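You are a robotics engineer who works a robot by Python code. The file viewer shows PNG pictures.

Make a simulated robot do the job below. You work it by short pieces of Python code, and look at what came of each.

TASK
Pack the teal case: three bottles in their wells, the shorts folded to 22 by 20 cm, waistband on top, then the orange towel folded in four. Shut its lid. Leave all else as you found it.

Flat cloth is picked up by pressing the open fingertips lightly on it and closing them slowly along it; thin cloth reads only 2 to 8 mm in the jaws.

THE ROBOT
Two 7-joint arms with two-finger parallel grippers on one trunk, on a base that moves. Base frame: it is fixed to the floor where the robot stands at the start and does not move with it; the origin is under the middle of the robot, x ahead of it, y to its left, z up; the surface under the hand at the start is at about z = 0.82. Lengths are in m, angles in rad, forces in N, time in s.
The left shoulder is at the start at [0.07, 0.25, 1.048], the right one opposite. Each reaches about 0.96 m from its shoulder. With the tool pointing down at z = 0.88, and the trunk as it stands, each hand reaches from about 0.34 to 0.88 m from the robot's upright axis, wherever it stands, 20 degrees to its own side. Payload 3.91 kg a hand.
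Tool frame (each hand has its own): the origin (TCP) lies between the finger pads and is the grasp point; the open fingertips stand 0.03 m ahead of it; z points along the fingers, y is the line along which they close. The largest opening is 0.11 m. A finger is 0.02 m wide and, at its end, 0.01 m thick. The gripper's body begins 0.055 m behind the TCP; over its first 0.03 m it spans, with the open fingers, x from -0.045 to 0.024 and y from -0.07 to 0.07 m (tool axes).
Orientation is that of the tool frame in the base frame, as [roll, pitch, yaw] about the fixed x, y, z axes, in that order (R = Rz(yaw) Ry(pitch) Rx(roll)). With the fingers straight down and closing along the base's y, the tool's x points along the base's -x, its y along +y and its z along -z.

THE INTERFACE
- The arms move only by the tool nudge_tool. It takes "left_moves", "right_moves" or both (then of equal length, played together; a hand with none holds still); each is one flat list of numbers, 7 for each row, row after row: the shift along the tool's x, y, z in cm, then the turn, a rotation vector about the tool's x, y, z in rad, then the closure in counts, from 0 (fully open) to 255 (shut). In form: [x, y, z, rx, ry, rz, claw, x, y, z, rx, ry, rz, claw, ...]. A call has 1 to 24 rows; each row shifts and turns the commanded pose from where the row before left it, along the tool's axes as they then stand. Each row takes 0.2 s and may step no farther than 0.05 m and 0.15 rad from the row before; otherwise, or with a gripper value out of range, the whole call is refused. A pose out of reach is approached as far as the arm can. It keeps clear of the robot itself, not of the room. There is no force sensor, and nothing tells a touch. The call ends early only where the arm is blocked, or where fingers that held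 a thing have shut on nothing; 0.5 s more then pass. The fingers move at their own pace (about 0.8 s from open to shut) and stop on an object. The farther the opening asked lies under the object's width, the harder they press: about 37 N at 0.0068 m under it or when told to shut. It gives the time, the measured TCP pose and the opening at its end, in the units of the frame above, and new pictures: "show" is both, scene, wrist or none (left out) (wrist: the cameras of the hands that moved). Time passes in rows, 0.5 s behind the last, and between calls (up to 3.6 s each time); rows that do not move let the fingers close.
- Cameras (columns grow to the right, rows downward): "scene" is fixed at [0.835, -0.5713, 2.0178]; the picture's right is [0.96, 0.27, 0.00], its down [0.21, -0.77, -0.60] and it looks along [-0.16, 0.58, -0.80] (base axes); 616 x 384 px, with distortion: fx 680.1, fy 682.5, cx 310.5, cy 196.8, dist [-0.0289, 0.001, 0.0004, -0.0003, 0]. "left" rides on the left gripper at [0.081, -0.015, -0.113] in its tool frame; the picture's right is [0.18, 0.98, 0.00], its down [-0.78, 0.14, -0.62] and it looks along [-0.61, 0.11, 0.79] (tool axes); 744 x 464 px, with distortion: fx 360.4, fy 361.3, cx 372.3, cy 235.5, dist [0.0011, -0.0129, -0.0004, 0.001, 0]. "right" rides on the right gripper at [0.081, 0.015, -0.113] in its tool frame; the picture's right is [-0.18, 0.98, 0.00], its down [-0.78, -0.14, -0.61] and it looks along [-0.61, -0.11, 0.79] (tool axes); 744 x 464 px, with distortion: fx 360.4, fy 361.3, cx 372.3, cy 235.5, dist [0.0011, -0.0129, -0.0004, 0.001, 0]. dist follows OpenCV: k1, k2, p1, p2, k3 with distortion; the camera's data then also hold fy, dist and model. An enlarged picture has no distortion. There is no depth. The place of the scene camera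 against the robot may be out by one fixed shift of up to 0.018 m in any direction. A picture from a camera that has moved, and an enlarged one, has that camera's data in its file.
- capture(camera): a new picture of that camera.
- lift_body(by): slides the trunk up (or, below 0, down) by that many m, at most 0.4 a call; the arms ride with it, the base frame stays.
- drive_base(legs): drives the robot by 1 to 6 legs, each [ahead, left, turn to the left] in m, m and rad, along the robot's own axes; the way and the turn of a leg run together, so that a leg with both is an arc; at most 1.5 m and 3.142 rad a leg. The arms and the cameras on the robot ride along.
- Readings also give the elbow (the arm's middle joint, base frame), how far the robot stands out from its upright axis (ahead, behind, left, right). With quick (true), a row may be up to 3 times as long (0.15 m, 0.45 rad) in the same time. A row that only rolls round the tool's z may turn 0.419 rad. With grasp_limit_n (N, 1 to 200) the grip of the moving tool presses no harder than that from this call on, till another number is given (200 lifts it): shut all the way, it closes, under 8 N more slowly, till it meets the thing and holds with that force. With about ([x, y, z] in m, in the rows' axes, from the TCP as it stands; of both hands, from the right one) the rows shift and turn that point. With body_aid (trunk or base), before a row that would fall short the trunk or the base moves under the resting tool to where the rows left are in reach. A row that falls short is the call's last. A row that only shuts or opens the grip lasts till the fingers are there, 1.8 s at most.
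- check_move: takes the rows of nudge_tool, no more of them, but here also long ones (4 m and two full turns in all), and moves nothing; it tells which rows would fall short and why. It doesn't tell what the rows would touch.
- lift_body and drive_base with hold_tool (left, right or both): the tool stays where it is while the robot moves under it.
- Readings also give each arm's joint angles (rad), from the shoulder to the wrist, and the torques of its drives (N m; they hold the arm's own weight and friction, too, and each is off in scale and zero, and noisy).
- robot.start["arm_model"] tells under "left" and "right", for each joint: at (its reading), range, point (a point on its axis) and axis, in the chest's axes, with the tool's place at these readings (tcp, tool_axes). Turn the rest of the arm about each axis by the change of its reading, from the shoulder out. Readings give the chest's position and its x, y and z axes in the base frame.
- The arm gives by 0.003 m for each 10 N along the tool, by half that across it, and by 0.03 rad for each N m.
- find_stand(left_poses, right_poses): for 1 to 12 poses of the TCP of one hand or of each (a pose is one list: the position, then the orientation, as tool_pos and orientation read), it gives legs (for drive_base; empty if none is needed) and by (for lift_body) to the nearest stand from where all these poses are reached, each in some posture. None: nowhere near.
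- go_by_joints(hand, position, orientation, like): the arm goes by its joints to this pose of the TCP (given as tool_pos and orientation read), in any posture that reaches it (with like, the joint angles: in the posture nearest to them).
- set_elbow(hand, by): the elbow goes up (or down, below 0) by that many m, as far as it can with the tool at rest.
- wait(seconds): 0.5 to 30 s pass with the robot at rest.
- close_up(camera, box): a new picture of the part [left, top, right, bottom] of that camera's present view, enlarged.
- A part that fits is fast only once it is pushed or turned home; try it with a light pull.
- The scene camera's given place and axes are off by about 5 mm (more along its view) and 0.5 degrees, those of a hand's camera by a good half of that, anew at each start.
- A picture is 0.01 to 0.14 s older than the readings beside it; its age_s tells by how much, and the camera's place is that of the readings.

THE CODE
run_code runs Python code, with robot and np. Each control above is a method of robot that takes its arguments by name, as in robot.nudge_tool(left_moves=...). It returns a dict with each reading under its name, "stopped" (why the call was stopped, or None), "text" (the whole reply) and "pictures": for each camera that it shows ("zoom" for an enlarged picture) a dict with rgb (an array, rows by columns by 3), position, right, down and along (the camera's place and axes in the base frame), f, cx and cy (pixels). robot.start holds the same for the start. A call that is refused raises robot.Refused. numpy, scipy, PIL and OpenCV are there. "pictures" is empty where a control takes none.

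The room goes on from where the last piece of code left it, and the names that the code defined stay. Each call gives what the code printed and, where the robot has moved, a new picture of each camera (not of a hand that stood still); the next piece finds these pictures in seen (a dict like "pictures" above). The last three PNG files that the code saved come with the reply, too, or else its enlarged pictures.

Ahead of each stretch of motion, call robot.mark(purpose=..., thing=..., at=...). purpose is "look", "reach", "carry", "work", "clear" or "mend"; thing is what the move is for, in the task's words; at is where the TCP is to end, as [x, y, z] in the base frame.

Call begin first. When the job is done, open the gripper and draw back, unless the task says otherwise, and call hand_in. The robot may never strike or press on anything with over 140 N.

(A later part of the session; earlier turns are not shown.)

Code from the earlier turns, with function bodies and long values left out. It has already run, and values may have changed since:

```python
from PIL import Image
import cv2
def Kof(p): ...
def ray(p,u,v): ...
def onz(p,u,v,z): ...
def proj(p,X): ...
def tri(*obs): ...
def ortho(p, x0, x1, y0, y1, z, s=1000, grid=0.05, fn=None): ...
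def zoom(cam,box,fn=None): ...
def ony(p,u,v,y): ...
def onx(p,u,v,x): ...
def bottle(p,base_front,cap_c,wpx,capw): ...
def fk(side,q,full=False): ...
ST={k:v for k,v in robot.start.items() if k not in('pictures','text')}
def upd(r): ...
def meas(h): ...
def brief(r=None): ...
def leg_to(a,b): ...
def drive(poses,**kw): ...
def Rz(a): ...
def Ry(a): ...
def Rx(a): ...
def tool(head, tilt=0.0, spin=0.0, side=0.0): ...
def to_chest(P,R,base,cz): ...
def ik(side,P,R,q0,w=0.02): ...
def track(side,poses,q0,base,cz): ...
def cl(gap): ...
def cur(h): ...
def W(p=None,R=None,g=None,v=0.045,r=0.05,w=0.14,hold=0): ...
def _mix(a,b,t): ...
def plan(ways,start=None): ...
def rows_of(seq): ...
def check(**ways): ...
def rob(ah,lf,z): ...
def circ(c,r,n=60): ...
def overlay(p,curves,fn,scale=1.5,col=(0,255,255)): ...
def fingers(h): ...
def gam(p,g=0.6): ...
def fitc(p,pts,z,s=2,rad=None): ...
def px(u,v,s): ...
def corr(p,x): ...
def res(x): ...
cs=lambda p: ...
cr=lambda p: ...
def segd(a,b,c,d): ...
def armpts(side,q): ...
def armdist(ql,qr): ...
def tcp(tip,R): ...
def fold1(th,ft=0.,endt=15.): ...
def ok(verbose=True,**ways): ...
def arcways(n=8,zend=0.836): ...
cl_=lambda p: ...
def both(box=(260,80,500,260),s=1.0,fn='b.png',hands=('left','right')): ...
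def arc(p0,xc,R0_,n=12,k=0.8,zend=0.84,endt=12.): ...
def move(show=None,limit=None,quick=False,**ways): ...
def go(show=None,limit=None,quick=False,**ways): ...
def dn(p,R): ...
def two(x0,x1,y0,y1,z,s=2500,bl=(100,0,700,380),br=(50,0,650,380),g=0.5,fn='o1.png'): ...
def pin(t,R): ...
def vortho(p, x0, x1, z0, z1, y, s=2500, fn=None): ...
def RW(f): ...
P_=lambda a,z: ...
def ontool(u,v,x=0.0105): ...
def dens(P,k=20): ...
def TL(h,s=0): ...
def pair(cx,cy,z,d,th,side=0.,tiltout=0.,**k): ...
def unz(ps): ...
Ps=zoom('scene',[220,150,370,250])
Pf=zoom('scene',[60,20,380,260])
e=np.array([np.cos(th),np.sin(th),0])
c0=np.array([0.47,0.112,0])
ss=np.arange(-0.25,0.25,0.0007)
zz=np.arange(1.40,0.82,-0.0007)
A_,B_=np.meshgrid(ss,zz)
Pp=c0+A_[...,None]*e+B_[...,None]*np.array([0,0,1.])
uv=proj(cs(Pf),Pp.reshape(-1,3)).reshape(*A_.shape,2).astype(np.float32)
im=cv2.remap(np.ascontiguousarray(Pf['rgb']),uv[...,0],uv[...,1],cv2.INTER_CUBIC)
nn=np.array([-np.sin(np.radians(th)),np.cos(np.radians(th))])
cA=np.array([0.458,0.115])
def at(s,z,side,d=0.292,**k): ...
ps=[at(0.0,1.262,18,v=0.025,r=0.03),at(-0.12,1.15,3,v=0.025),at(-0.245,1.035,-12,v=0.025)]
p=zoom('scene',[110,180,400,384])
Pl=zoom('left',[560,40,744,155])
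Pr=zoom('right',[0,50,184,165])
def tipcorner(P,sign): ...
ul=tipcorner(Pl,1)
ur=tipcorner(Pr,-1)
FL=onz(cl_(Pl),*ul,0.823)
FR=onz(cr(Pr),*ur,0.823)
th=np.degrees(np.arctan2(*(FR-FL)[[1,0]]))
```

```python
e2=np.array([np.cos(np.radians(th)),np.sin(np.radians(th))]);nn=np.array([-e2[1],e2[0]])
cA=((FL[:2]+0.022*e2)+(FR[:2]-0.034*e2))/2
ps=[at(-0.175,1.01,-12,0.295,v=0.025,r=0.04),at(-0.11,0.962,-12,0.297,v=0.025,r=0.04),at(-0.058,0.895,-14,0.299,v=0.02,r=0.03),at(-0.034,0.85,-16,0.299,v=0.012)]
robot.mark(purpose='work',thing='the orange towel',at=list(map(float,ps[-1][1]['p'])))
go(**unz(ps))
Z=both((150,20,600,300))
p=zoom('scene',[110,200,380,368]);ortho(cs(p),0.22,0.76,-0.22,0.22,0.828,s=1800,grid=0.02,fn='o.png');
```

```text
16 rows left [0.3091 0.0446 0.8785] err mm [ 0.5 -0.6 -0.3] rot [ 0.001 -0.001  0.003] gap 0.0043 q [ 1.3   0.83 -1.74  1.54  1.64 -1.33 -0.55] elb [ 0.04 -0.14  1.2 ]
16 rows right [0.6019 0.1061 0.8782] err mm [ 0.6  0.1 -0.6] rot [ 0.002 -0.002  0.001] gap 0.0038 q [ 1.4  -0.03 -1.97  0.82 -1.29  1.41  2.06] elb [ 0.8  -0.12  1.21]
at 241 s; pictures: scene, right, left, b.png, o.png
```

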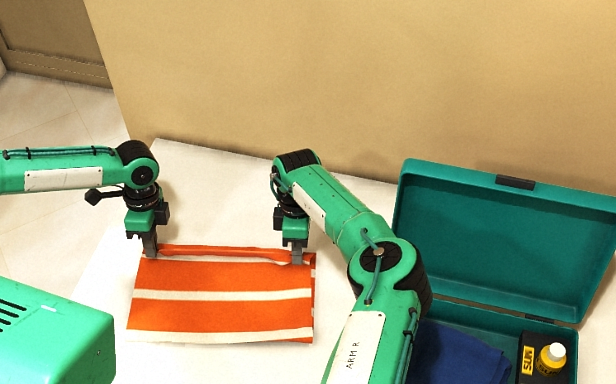

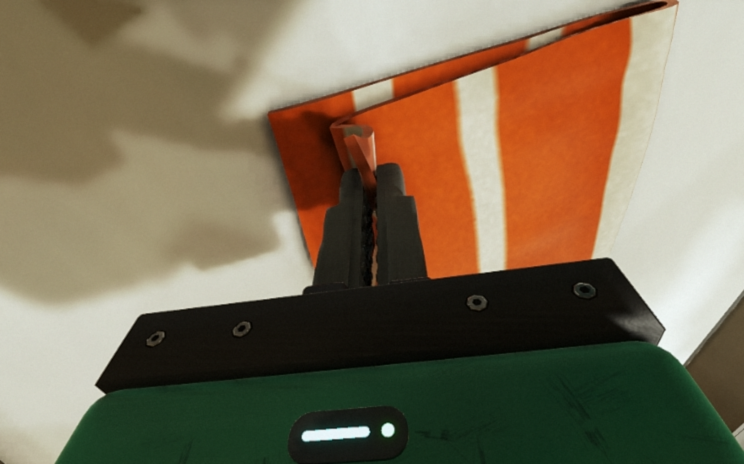

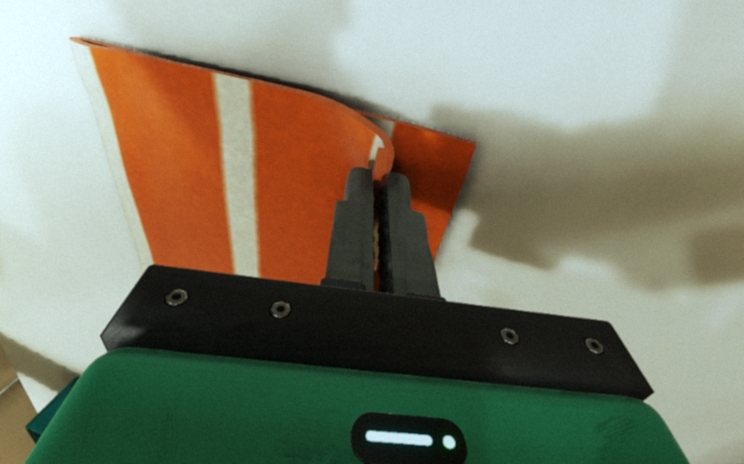

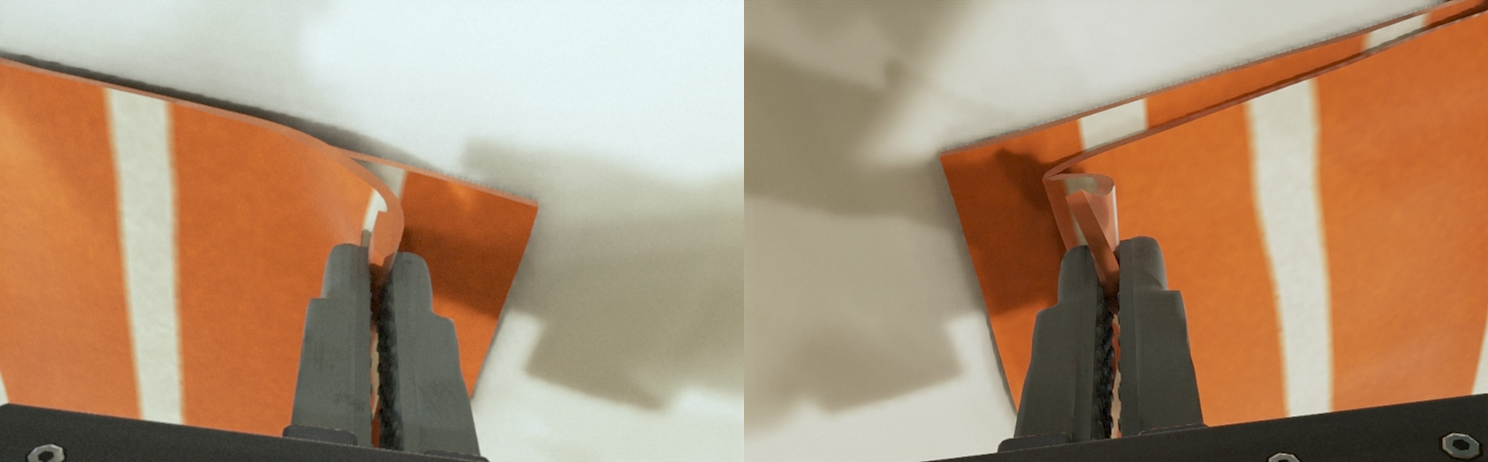

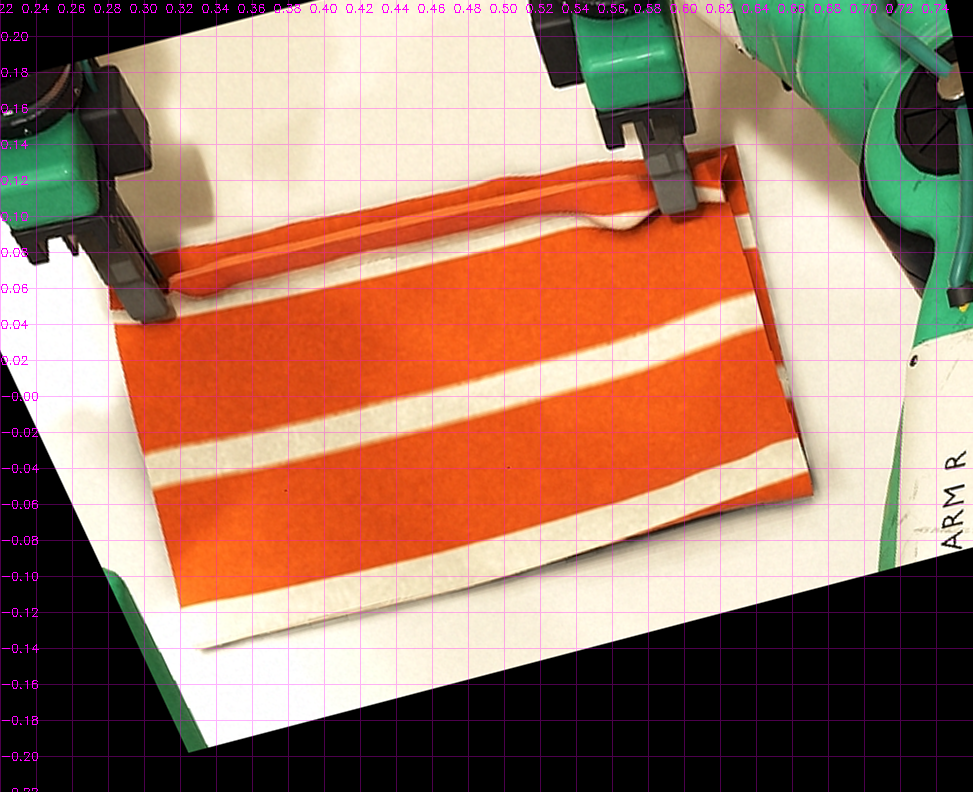

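```python
def at2(sl,zl,sr,zr,side,d=0.297,dx=0.0,**k):
    Rl=tool(th,side=side);Rr=tool(th+180,side=-side)
    a=cA+nn*sl+e2*(dx-d/2);b=cA+nn*sr+e2*(dx+d/2)
    return W(tcp([*a,zl],Rl),Rl,**k),W(tcp([*b,zr],Rr),Rr,**k)
ps=[at2(-0.085,0.935,-0.095,0.925,-14,v=0.03,r=0.04),at2(-0.162,0.978,-0.184,0.963,-12,v=0.03,r=0),
    at2(-0.10,0.937,-0.123,0.921,-14,0.299,0.002,v=0.025,r=0.04),at2(-0.055,0.88,-0.079,0.873,-16,0.299,0.003,v=0.02,r=0.03),at2(-0.033,0.843,-0.057,0.843,-18,0.299,0.003,v=0.012)]
robot.mark(purpose='work',thing='the orange towel',at=list(map(float,ps[-1][1]['p'])))
go(**unz(ps))
Z=both((150,20,600,300))
p=zoom('scene',[110,200,380,368]);ortho(cs(p),0.22,0.76,-0.22,0.22,0.828,s=1800,grid=0.02,fn='o.png');
```

```text
20 rows left [0.3119 0.0466 0.8709] err mm [ 0.8 -1.1 -0.6] rot [0.003 0.003 0.001] gap 0.0043 q [ 1.28  0.81 -1.74  1.5   1.66 -1.34 -0.58] elb [ 0.05 -0.14  1.2 ]
20 rows right [0.6089 0.0848 0.8721] err mm [ 0.1 -0.3  0.6] rot [ 0.003  0.003 -0.001] gap 0.0038 q [ 1.4   0.01 -1.99  0.91 -1.27  1.4   2.1 ] elb [ 0.82 -0.12  1.21]
at 246 s; pictures: scene, right, left, b.png, o.png
```

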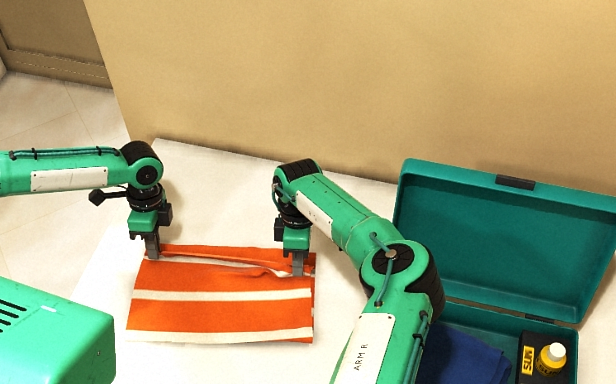

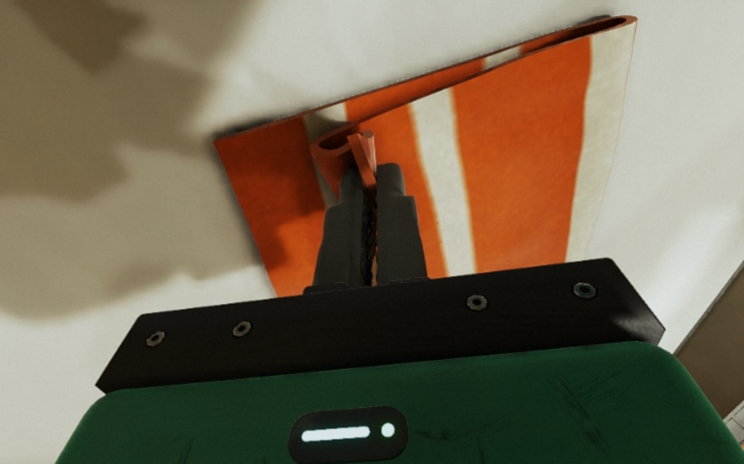

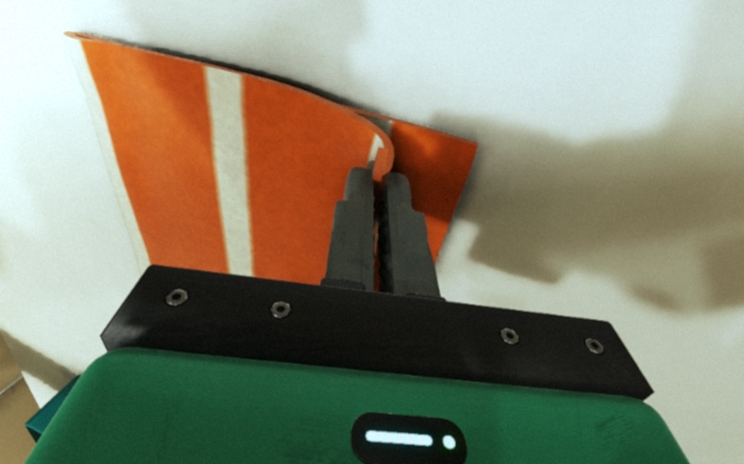

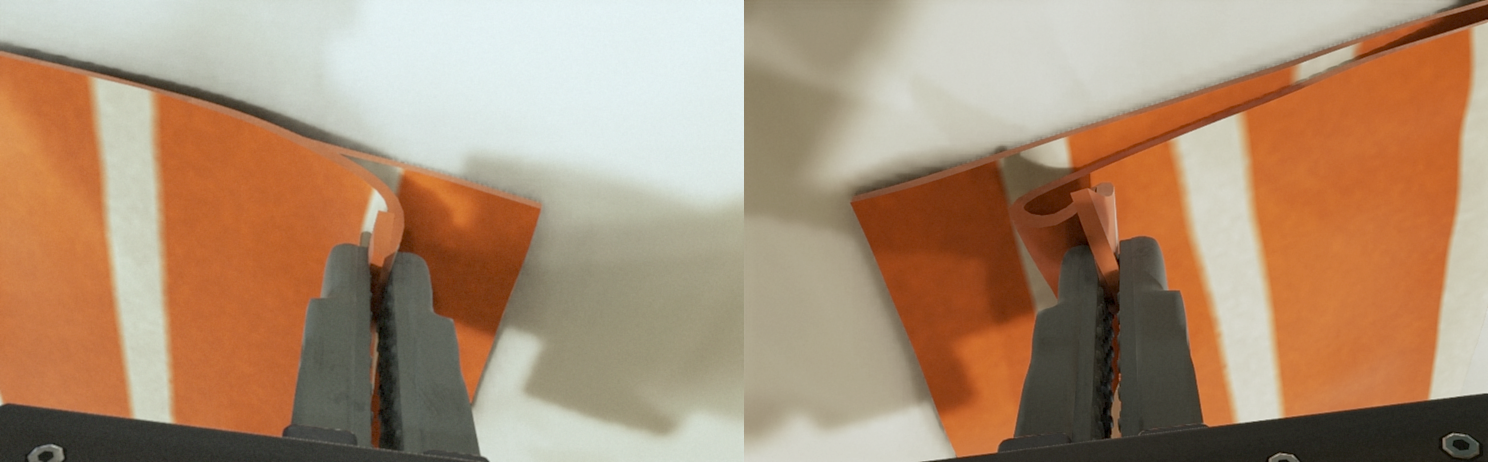

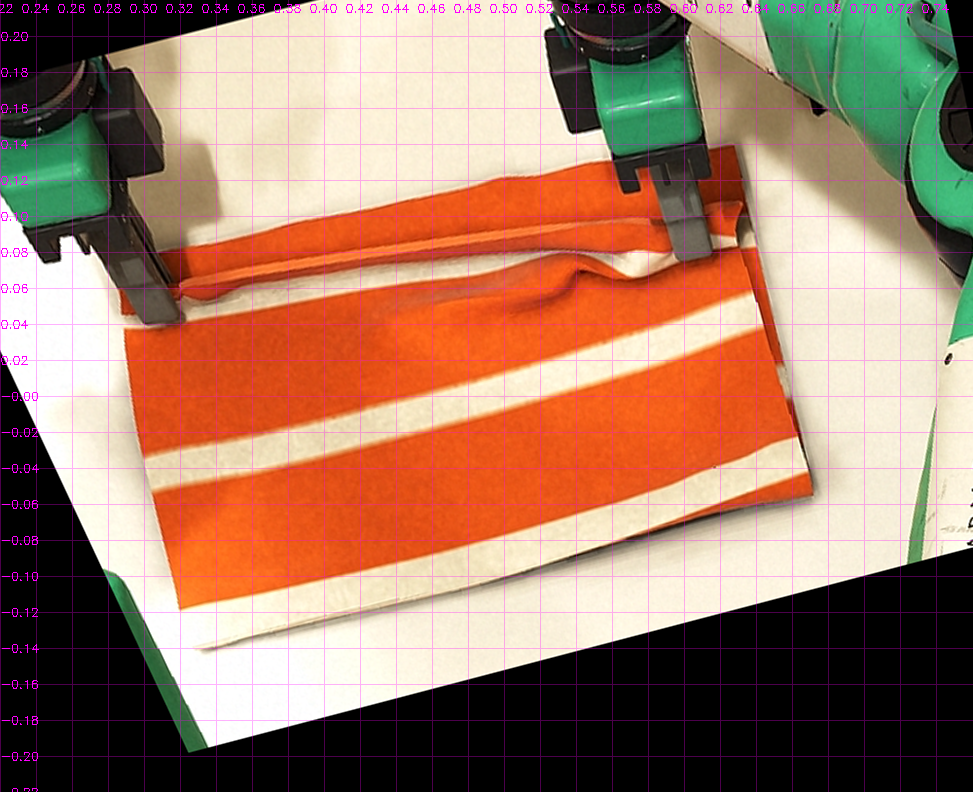

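```python
ps=[at2(-0.085,0.935,-0.10,0.925,-14,v=0.035,r=0.04),at2(-0.17,0.995,-0.178,0.972,-12,v=0.035,r=0.04),at2(-0.255,0.985,-0.258,0.958,-8,v=0.03,r=0)]
robot.mark(purpose='mend',thing='the orange towel',at=list(map(float,ps[-1][1]['p'])))
go(**unz(ps))
Zl,Zr=two(0.24,0.74,-0.22,0.18,0.824,s=1400,bl=(300,0,744,330),br=(0,0,444,330),g=0.9)
```

```text
10 rows left [ 0.356  -0.1759  1.0141] err mm [ 0.6 -0.9 -0.6] rot [-0.004  0.001  0.003] gap 0.0043 q [ 1.48  1.03 -1.76  2.42  1.48 -1.41  0.15] elb [-0.01 -0.19  1.26]
10 rows right [ 0.6476 -0.1181  0.9877] err mm [ 0.8 -0.6 -0. ] rot [-0.003 -0.003 -0.004] gap 0.0038 q [ 1.72  0.41 -2.03  2.   -1.47  1.2   2.76] elb [ 0.97 -0.16  1.33]
at 248 s; pictures: scene, right, left, o1.png
```

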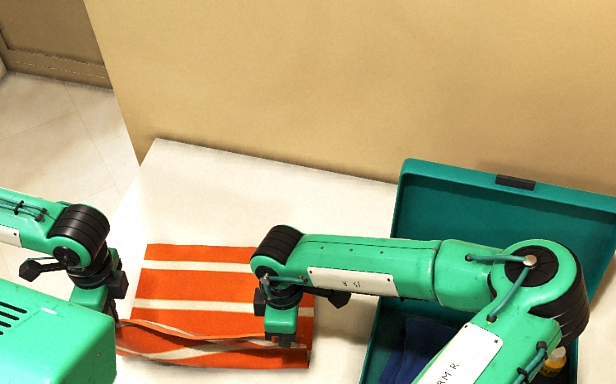

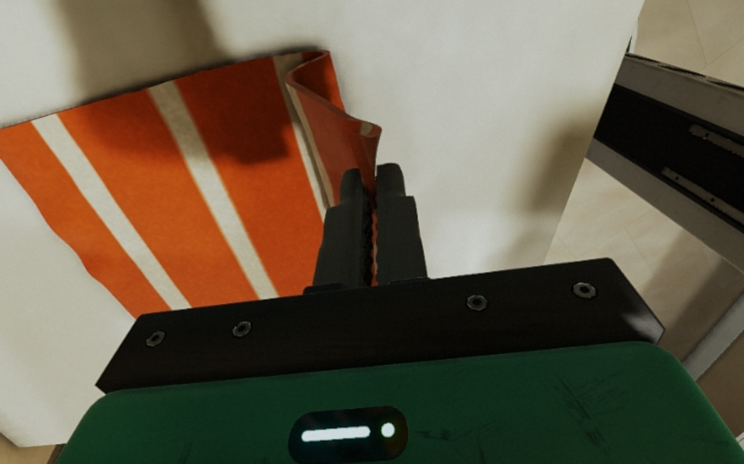

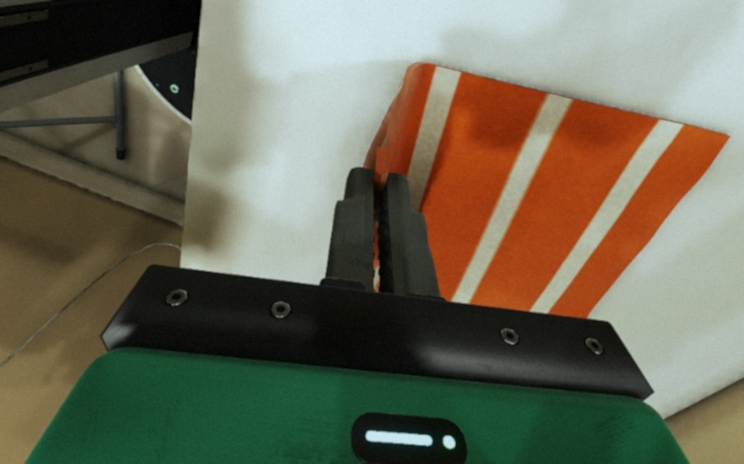

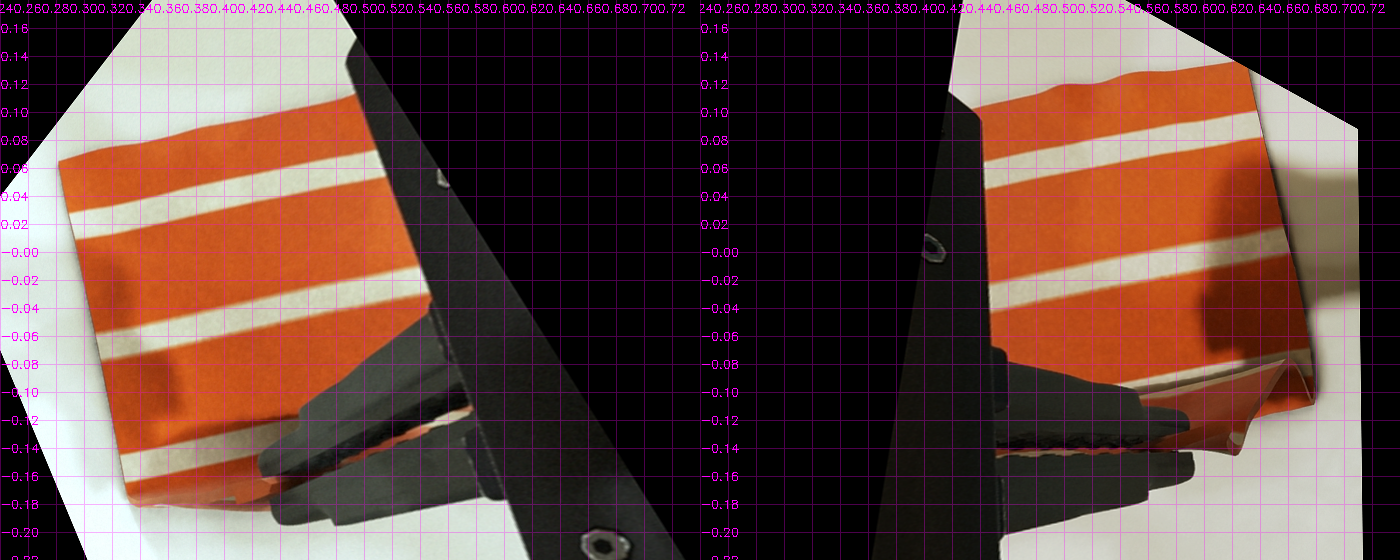

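```python
ps=[at2(-0.20,0.988,-0.203,0.978,-12,0.299,0.002,v=0.03,r=0.04),at2(-0.11,0.945,-0.118,0.938,-14,0.30,0.002,v=0.025,r=0.04),at2(-0.056,0.88,-0.066,0.876,-16,0.30,0.003,v=0.02,r=0.03),at2(-0.035,0.843,-0.047,0.843,-18,0.30,0.003,v=0.012)]
robot.mark(purpose='work',thing='the orange towel',at=list(map(float,ps[-1][1]['p'])))
go(**unz(ps))
Z=both((150,20,600,300))
p=zoom('scene',[110,200,380,368]);ortho(cs(p),0.22,0.76,-0.22,0.22,0.828,s=1800,grid=0.02,fn='o.png');
```

```text
15 rows left [0.3113 0.0455 0.8709] err mm [ 0.3 -0.2 -0.6] rot [ 0.006 -0.002  0.003] gap 0.0043 q [ 1.3   0.81 -1.76  1.51  1.67 -1.33 -0.58] elb [ 0.05 -0.14  1.2 ]
15 rows right [0.6071 0.0949 0.8714] err mm [-0.1 -0.1 -0.1] rot [ 0.     0.002 -0.003] gap 0.0038 q [ 1.39 -0.02 -1.98  0.84 -1.27  1.42  2.06] elb [ 0.81 -0.12  1.21]
at 252 s; pictures: scene, right, left, b.png, o.png
```

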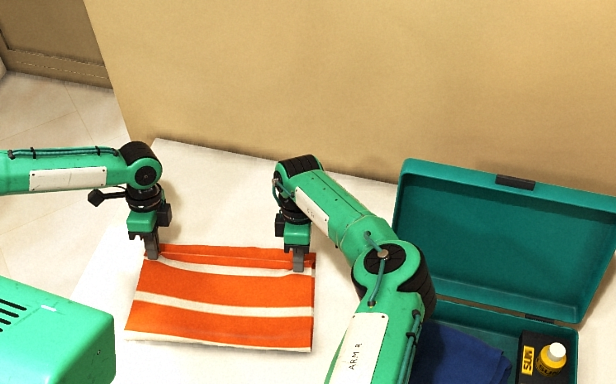

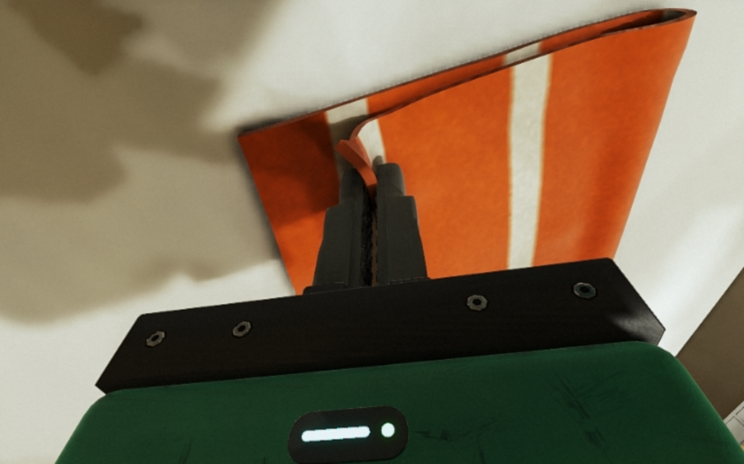

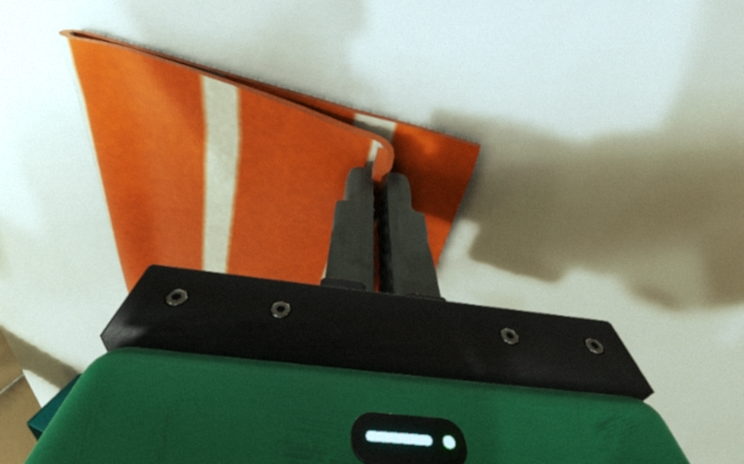

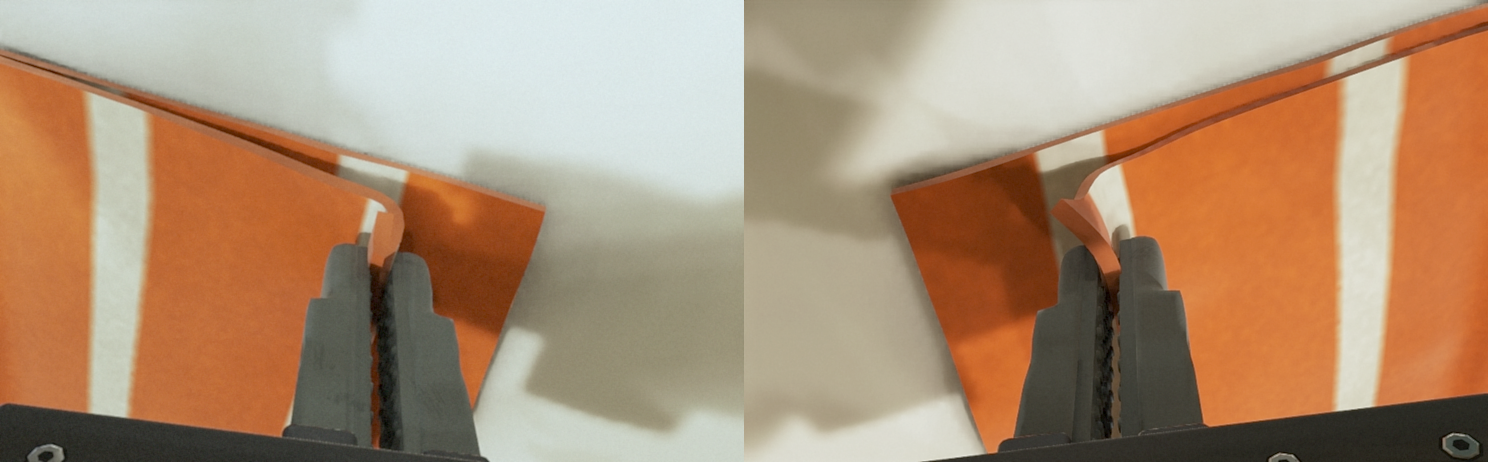

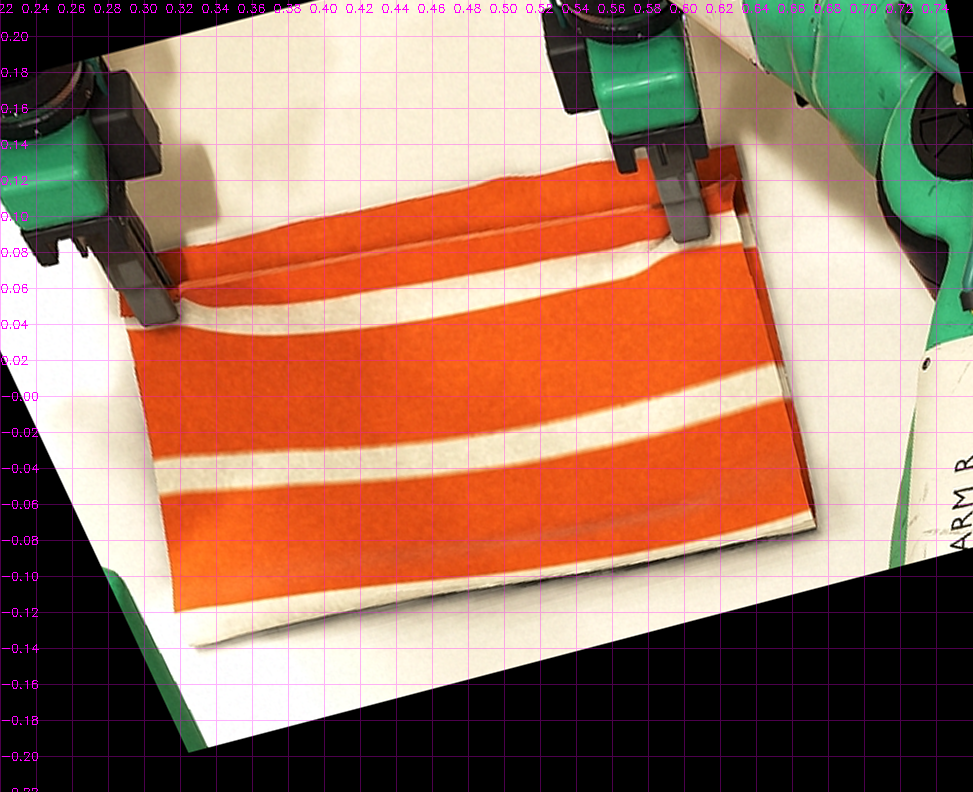

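```python
def G2(w,g):
    for x in w: x['g']=g
    return w
ps=[at2(-0.029,0.837,-0.034,0.837,-18,0.30,0.003,v=0.006,r=0.003),G2(at2(-0.012,0.839,-0.016,0.839,-14,0.30,0.003,v=0.005,r=0.005),0.024),
    G2(at2(0.012,0.843,0.008,0.843,-10,0.30,0.003,v=0.012,r=0.015),0.026),G2(at2(0.01,0.91,0.005,0.91,0,0.29,0.003,v=0.025),0.04)]
robot.mark(purpose='clear',thing='the orange towel',at=list(map(float,ps[-1][1]['p'])))
go(**unz(ps))
p=zoom('scene',[110,200,380,368]);ortho(cs(p),0.22,0.76,-0.22,0.22,0.828,s=1800,grid=0.02,fn='o.png');
print('A: left near, right far')
ok(left=[W([0.5,0.0,0.97],tool(60,5)),W([0.652,-0.052,0.93],tool(102,10)),W([0.652,-0.052,0.85],tool(102,10))],right=[W([0.61,0.125,0.95],tool(240)),W([0.618,0.118,0.93],tool(282)),W([0.618,0.118,0.85],tool(282))])
print('B: left far, right near, right camera inward')
ok(left=[W([0.45,0.11,0.97],tool(-35)),W([0.618,0.118,0.93],tool(-78,8)),W([0.618,0.118,0.85],tool(-78,8))],right=[W([0.645,0.0,0.97],tool(240)),W([0.652,-0.052,0.93],tool(282,-8)),W([0.652,-0.052,0.85],tool(282,-8))])
```

```text
11 rows left [0.3089 0.0817 0.9393] err mm [ 0.2  0.  -0.7] rot [-0.001 -0.    -0.002] gap 0.0401 q [ 1.43  0.88 -1.76  1.68  1.44 -1.28 -0.41] elb [ 0.03 -0.14  1.24]
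11 rows right [0.5942 0.1359 0.9403] err mm [0.6 0.1 0.3] rot [ 0.     0.    -0.003] gap 0.0406 q [ 1.54  0.06 -1.98  1.07 -1.4   1.2   2.22] elb [ 0.84 -0.11  1.26]
A: left near, right far
14 rows; every row is in reach
B: left far, right near, right camera inward
14 rows; every row is in reach
at 255 s; pictures: scene, right, left, o.png
```

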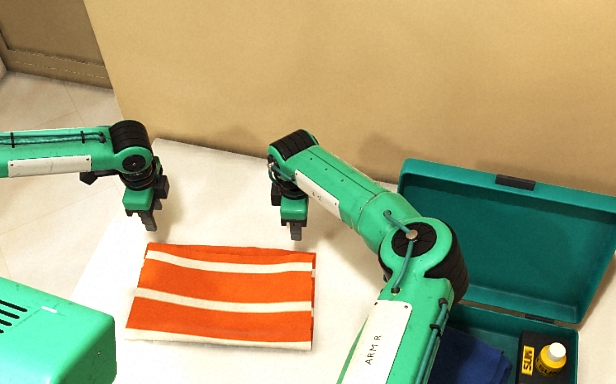

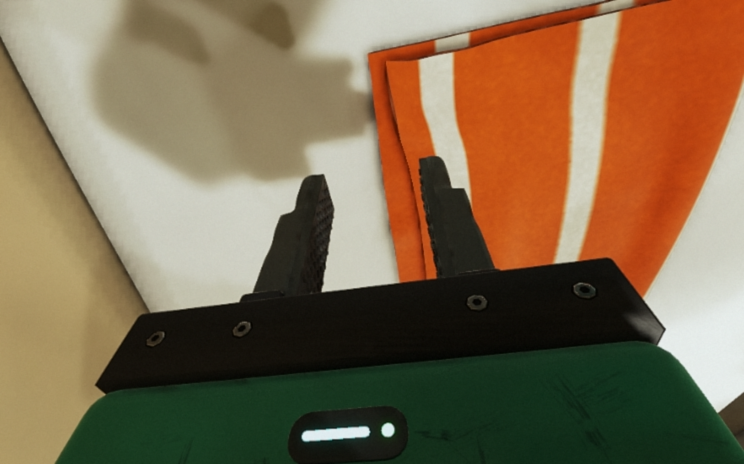

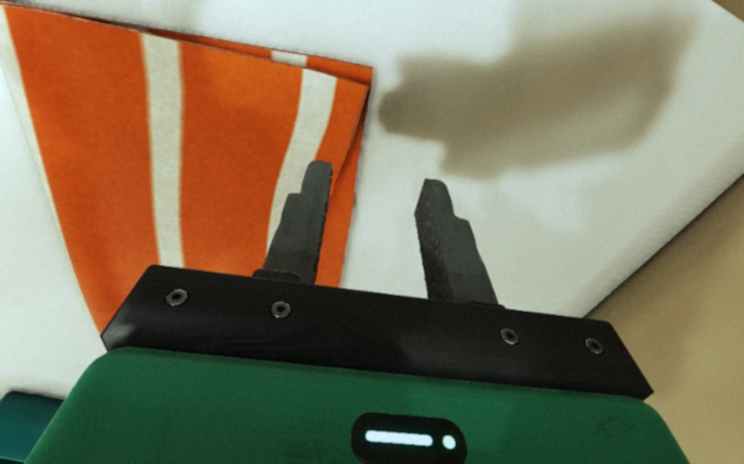

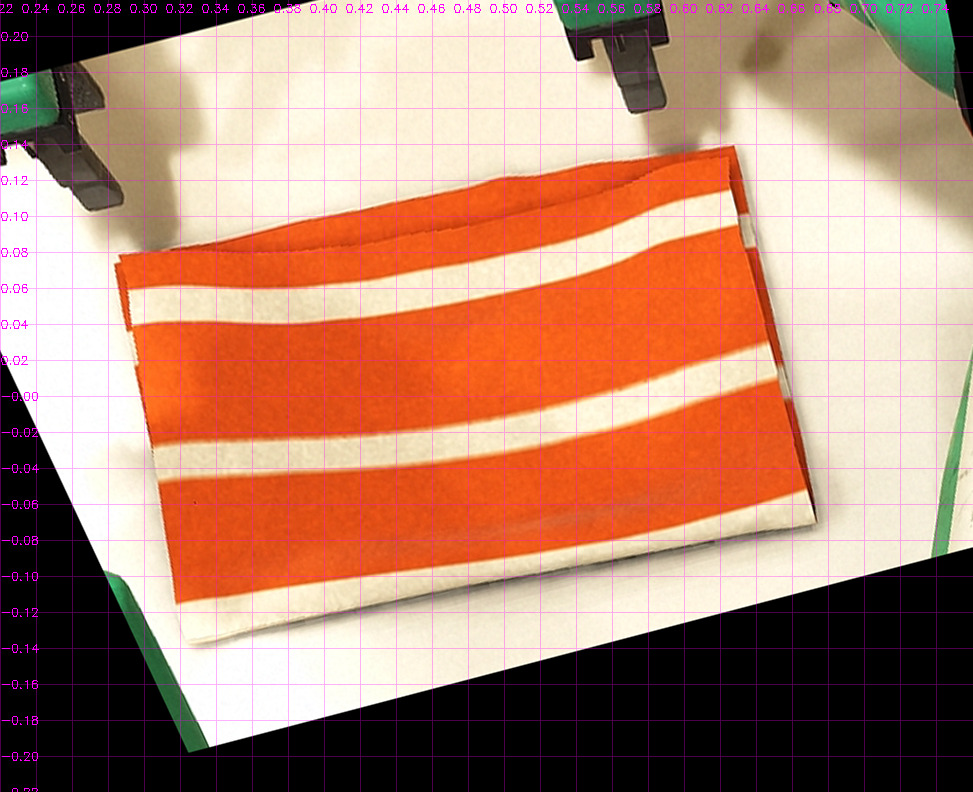

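```python
base=tuple(ST['robot x, y, heading']);cz=ST['chest position'][2]
ql=np.array(ST['left_joint angles']);qr=np.array(ST['right_joint angles'])
def sol(side,P,R,q): 
    q,e,m,el=ik(side,*to_chest(P,R,base,cz),q);return q,e,m
for nm,(pl_,Rl_),(pr_,Rr_) in [('A0',([0.652,-0.048,0.85],tool(102,0)),([0.618,0.112,0.85],tool(282))),('A10',([0.652,-0.053,0.85],tool(102,10)),([0.618,0.112,0.85],tool(282))),
    ('Alift',([0.66,-0.12,1.1],tool(70,8)),([0.718,0.04,1.1],tool(250))),('B',([0.618,0.112,0.85],tool(-78,5)),([0.652,-0.048,0.85],tool(282,-5)))]:
    a=sol('left',pl_,Rl_,ql);b=sol('right',pr_,Rr_,qr)
    print(nm,np.round(a[0],2),round(a[1],4),np.round(b[0],2),round(b[1],4),'dist',round(armdist(a[0],b[0]),3))
```

```text
A0 [ 1.14  0.17 -1.66  1.5   1.15 -1.39  1.73] 0.0 [ 1.26  0.12 -1.72  1.03 -1.75  1.26  0.62] 0.0 dist 0.098
A10 [ 1.11  0.15 -1.68  1.58  0.94 -1.46  1.84] 0.0 [ 1.26  0.12 -1.72  1.03 -1.75  1.26  0.62] 0.0 dist 0.123
Alift [ 1.76  0.16 -1.73  1.93  1.56 -1.38  1.56] 0.0 [ 1.75  0.51 -1.79  1.64 -1.43  1.43  1.32] 0.0 dist 0.17
B [ 1.19  0.09 -1.57  0.94  1.37 -1.35 -1.94] 0.0 [ 1.23  0.45 -1.8   1.75 -2.03  1.23  1.08] 0.0 dist 0.164
at 255 s; pictures: none, as the robot has not moved
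```

```python
the=101.8;ee=np.array([np.cos(np.radians(the)),np.sin(np.radians(the)),0]);ni=np.array([-ee[1],ee[0],0])  # along the end edge, inward
Cn=np.array([0.673,-0.072,0]);Cf=np.array([0.629,0.134,0])
gR=Cn+ee*0.023+ni*0.015;gL=Cf-ee*0.026+ni*0.015
RLb=tool(the-180,10,side=-7);RRb=tool(the+180,-10,side=-7)
print(gL,gR,np.linalg.norm(gL-gR),RLb[:,2],RRb[:,2],ni)
Z_=lambda z:np.array([0,0,z])
ways=dict(left=[W([0.42,0.115,0.955],tool(-25,3),g=0.042,r=0.08),W(tcp(gL+Z_(0.885),RLb),RLb,g=0.042)],
          right=[W([0.655,0.02,0.95],tool(235,-4),g=0.042),W(tcp(gR+Z_(0.885),RRb),RRb,g=0.042)])
robot.mark(purpose='reach',thing='the orange towel',at=list(map(float,tcp(gR+Z_(0.822),RRb))))
go(**ways)
Zl=zoom('left',[170,0,570,250]);Zr=zoom('right',[170,0,570,250])
a=ortho(gam(cl_(Zl),0.8),0.55,0.69,0.05,0.19,0.826,s=4500,grid=0.01)
b=ortho(gam(cr(Zr),0.8),0.59,0.73,-0.12,0.02,0.826,s=4500,grid=0.01)
Image.fromarray(np.hstack([a[:630],b[:630]])).save('o.png')
```

```text
[0.61963389 0.10548201 0.        ] [ 0.65361358 -0.05255349  0.        ] 0.1616472646849841 [-0.08404825 -0.19363334 -0.97746715] [-0.1545396   0.14378974 -0.97746715] [-0.97886739 -0.20449605  0.        ]
14 rows left [0.6226 0.1111 0.9137] err mm [ 0.4 -0.2 -0.6] rot [-0.005 -0.003 -0.001] gap 0.0401 q [ 1.35  0.04 -1.72  0.92  1.61 -1.49 -1.94] elb [ 0.34 -0.06  1.2 ]
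14 rows right [ 0.6587 -0.0567  0.915 ] err mm [0.5 0.2 0.7] rot [-0.002  0.001  0.001] gap 0.0406 q [ 1.64  0.46 -2.17  1.94 -1.89  0.85  1.26] elb [ 0.99 -0.17  1.3 ]
at 259 s; pictures: scene, right, left, o.png
```

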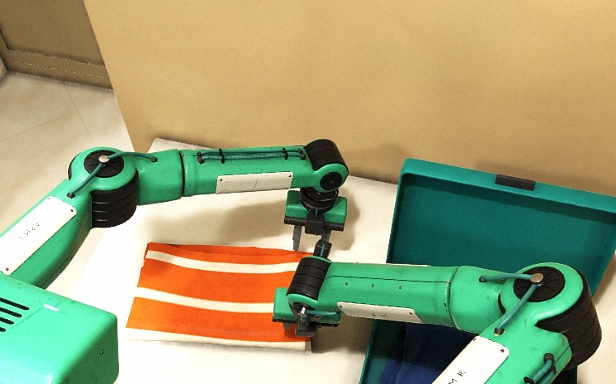

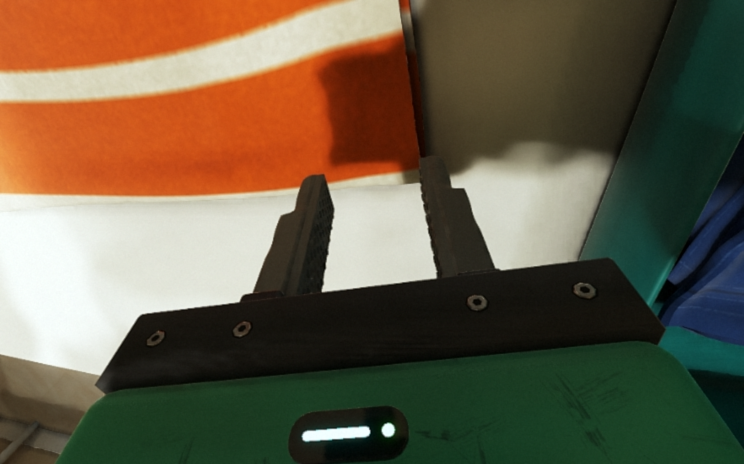

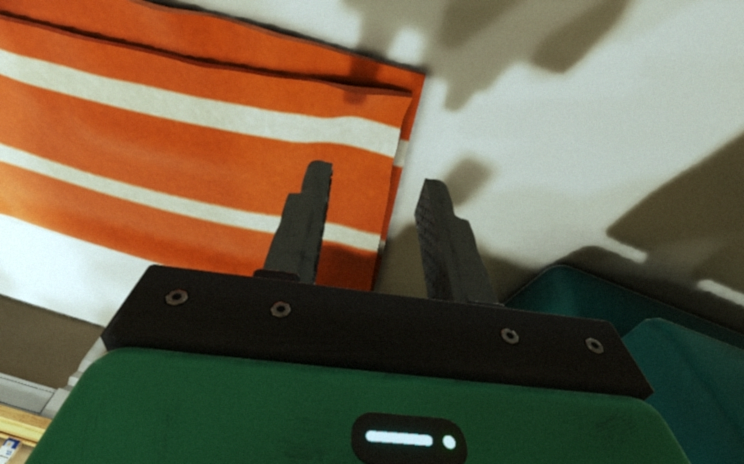

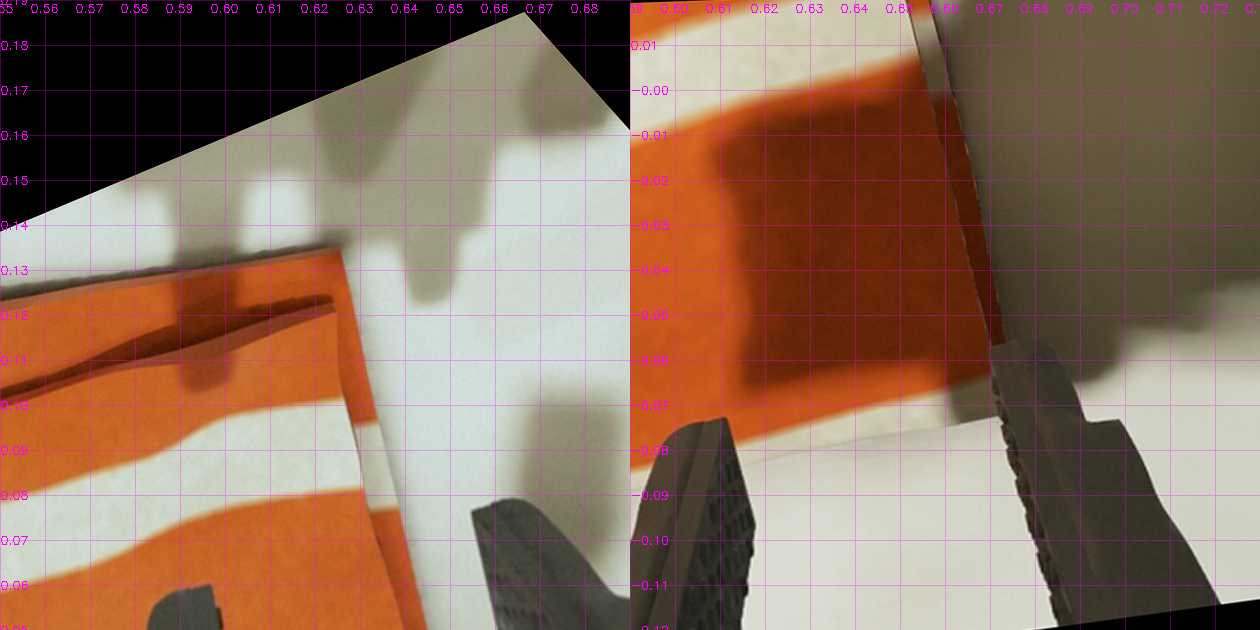

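```python
gL=np.array([0.6175,0.1005,0.8225]);gR=np.array([0.658,-0.052,0.8225])
nl=RLb[:,1]*np.sign(RLb[:,1]@ni);nr=RRb[:,1]*np.sign(RRb[:,1]@ni);print(nl,nr)
robot.mark(purpose='reach',thing='the orange towel',at=list(map(float,tcp(gR,RRb))))
go(left=[W(tcp(gL+[0,0,0.02],RLb),RLb,g=0.043,v=0.022,r=0.01),W(tcp(gL,RLb),RLb,g=0.043,v=0.008,r=0),W(tcp(gL+nl*0.017,RLb),RLb,g=0,v=0.0025,r=0,hold=2)],
   right=[W(tcp(gR+[0,0,0.02],RRb),RRb,g=0.043),W(tcp(gR,RRb),RRb,g=0.043),W(tcp(gR+nr*0.017,RRb),RRb,g=0)])
Z=both((230,60,530,247))
```

```text
[-0.97589868 -0.1822566   0.12001787] [-0.96724343 -0.22368694  0.12001787]
16 rows left [0.6049 0.1028 0.8546] err mm [ 1.5 -0.4  0.7] rot [-0.003  0.001  0.   ] gap 0.0066 q [ 1.28  0.07 -1.73  0.92  1.57 -1.43 -1.96] elb [ 0.33 -0.06  1.16]
16 rows right [ 0.6473 -0.06    0.8546] err mm [1.1 0.1 0.7] rot [ 0.001  0.005 -0.005] gap 0.0067 q [ 1.53  0.41 -2.18  1.87 -1.99  0.81  1.32] elb [ 0.98 -0.16  1.25]
at 262 s; pictures: scene, right, left, b.png
```

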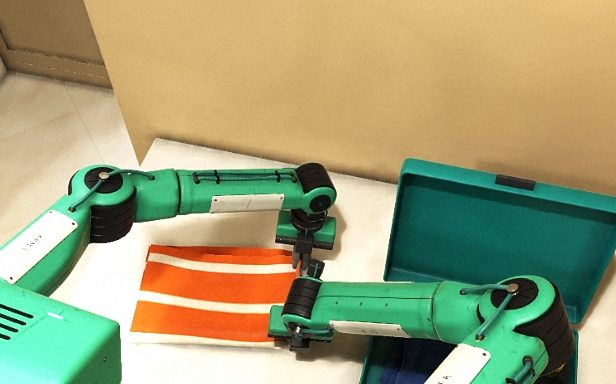

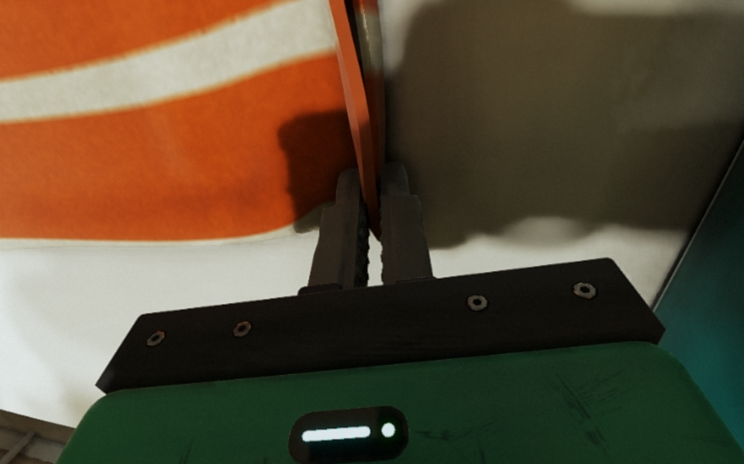

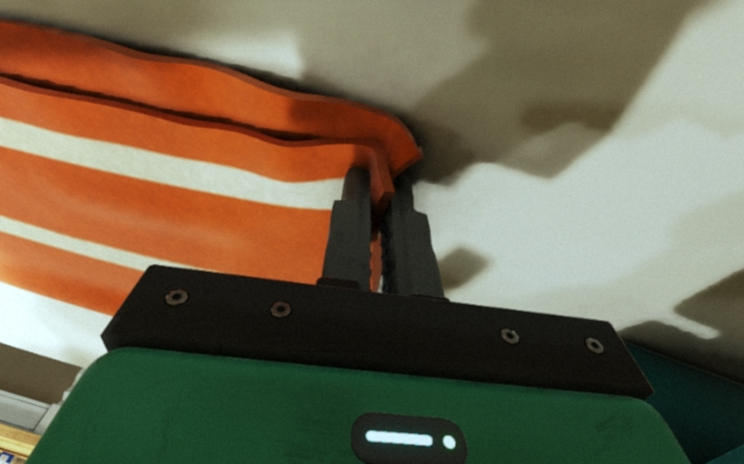

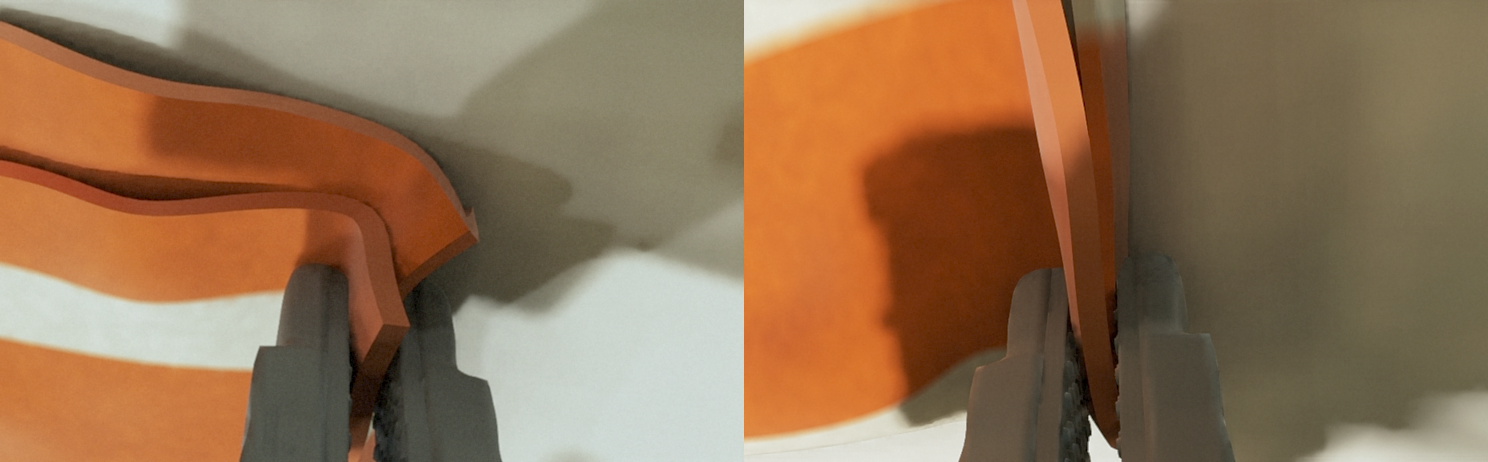

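```python
tl=gL+nl*0.017;tr=gR+nr*0.017
dS=np.linalg.norm((tl-tr)[:2]);cS=(tl+tr)/2;hS=np.degrees(np.arctan2(*(tr-tl)[[1,0]]));print(dS,cS,hS)
def pairB(cx,cy,z,h,side=0.,d=None,dz=0.,**k):
    d=dS if d is None else d
    e=np.array([np.cos(np.radians(h)),np.sin(np.radians(h)),0]);c=np.array([cx,cy,z])
    Rl=tool(h,10,side=side);Rr=tool(h,-10,side=side)
    return W(tcp(c-e*d/2-[0,0,dz/2],Rl),Rl,**k),W(tcp(c+e*d/2+[0,0,dz/2],Rr),Rr,**k)
ps=[pairB(cS[0]-0.003,cS[1]-0.002,0.87,hS,-5,v=0.018,r=0.03),pairB(cS[0]-0.005,cS[1]-0.025,0.985,hS+4,0,v=0.03)]
robot.mark(purpose='carry',thing='the orange towel',at=[1.0,-0.15,1.29])
go(**unz(ps))
Z=both((130,0,630,312))
```

```text
0.15850473914906507 [0.62123329 0.02079948 0.8245403 ] -75.14100252856659
8 rows left [0.589  0.0757 1.0146] err mm [ 0.1 -0.   0.1] rot [-0.     0.002 -0.003] gap 0.0062 q [ 1.48  0.3  -1.62  1.36  1.67 -1.48 -1.63] elb [ 0.24 -0.05  1.24]
8 rows right [ 0.6438 -0.0842  1.0152] err mm [ 0.3 -0.1  0.7] rot [-0.003  0.004 -0.004] gap 0.0065 q [ 1.84  0.43 -2.09  2.1  -1.74  1.04  1.24] elb [ 0.98 -0.17  1.37]
at 264 s; pictures: scene, right, left, b.png
```

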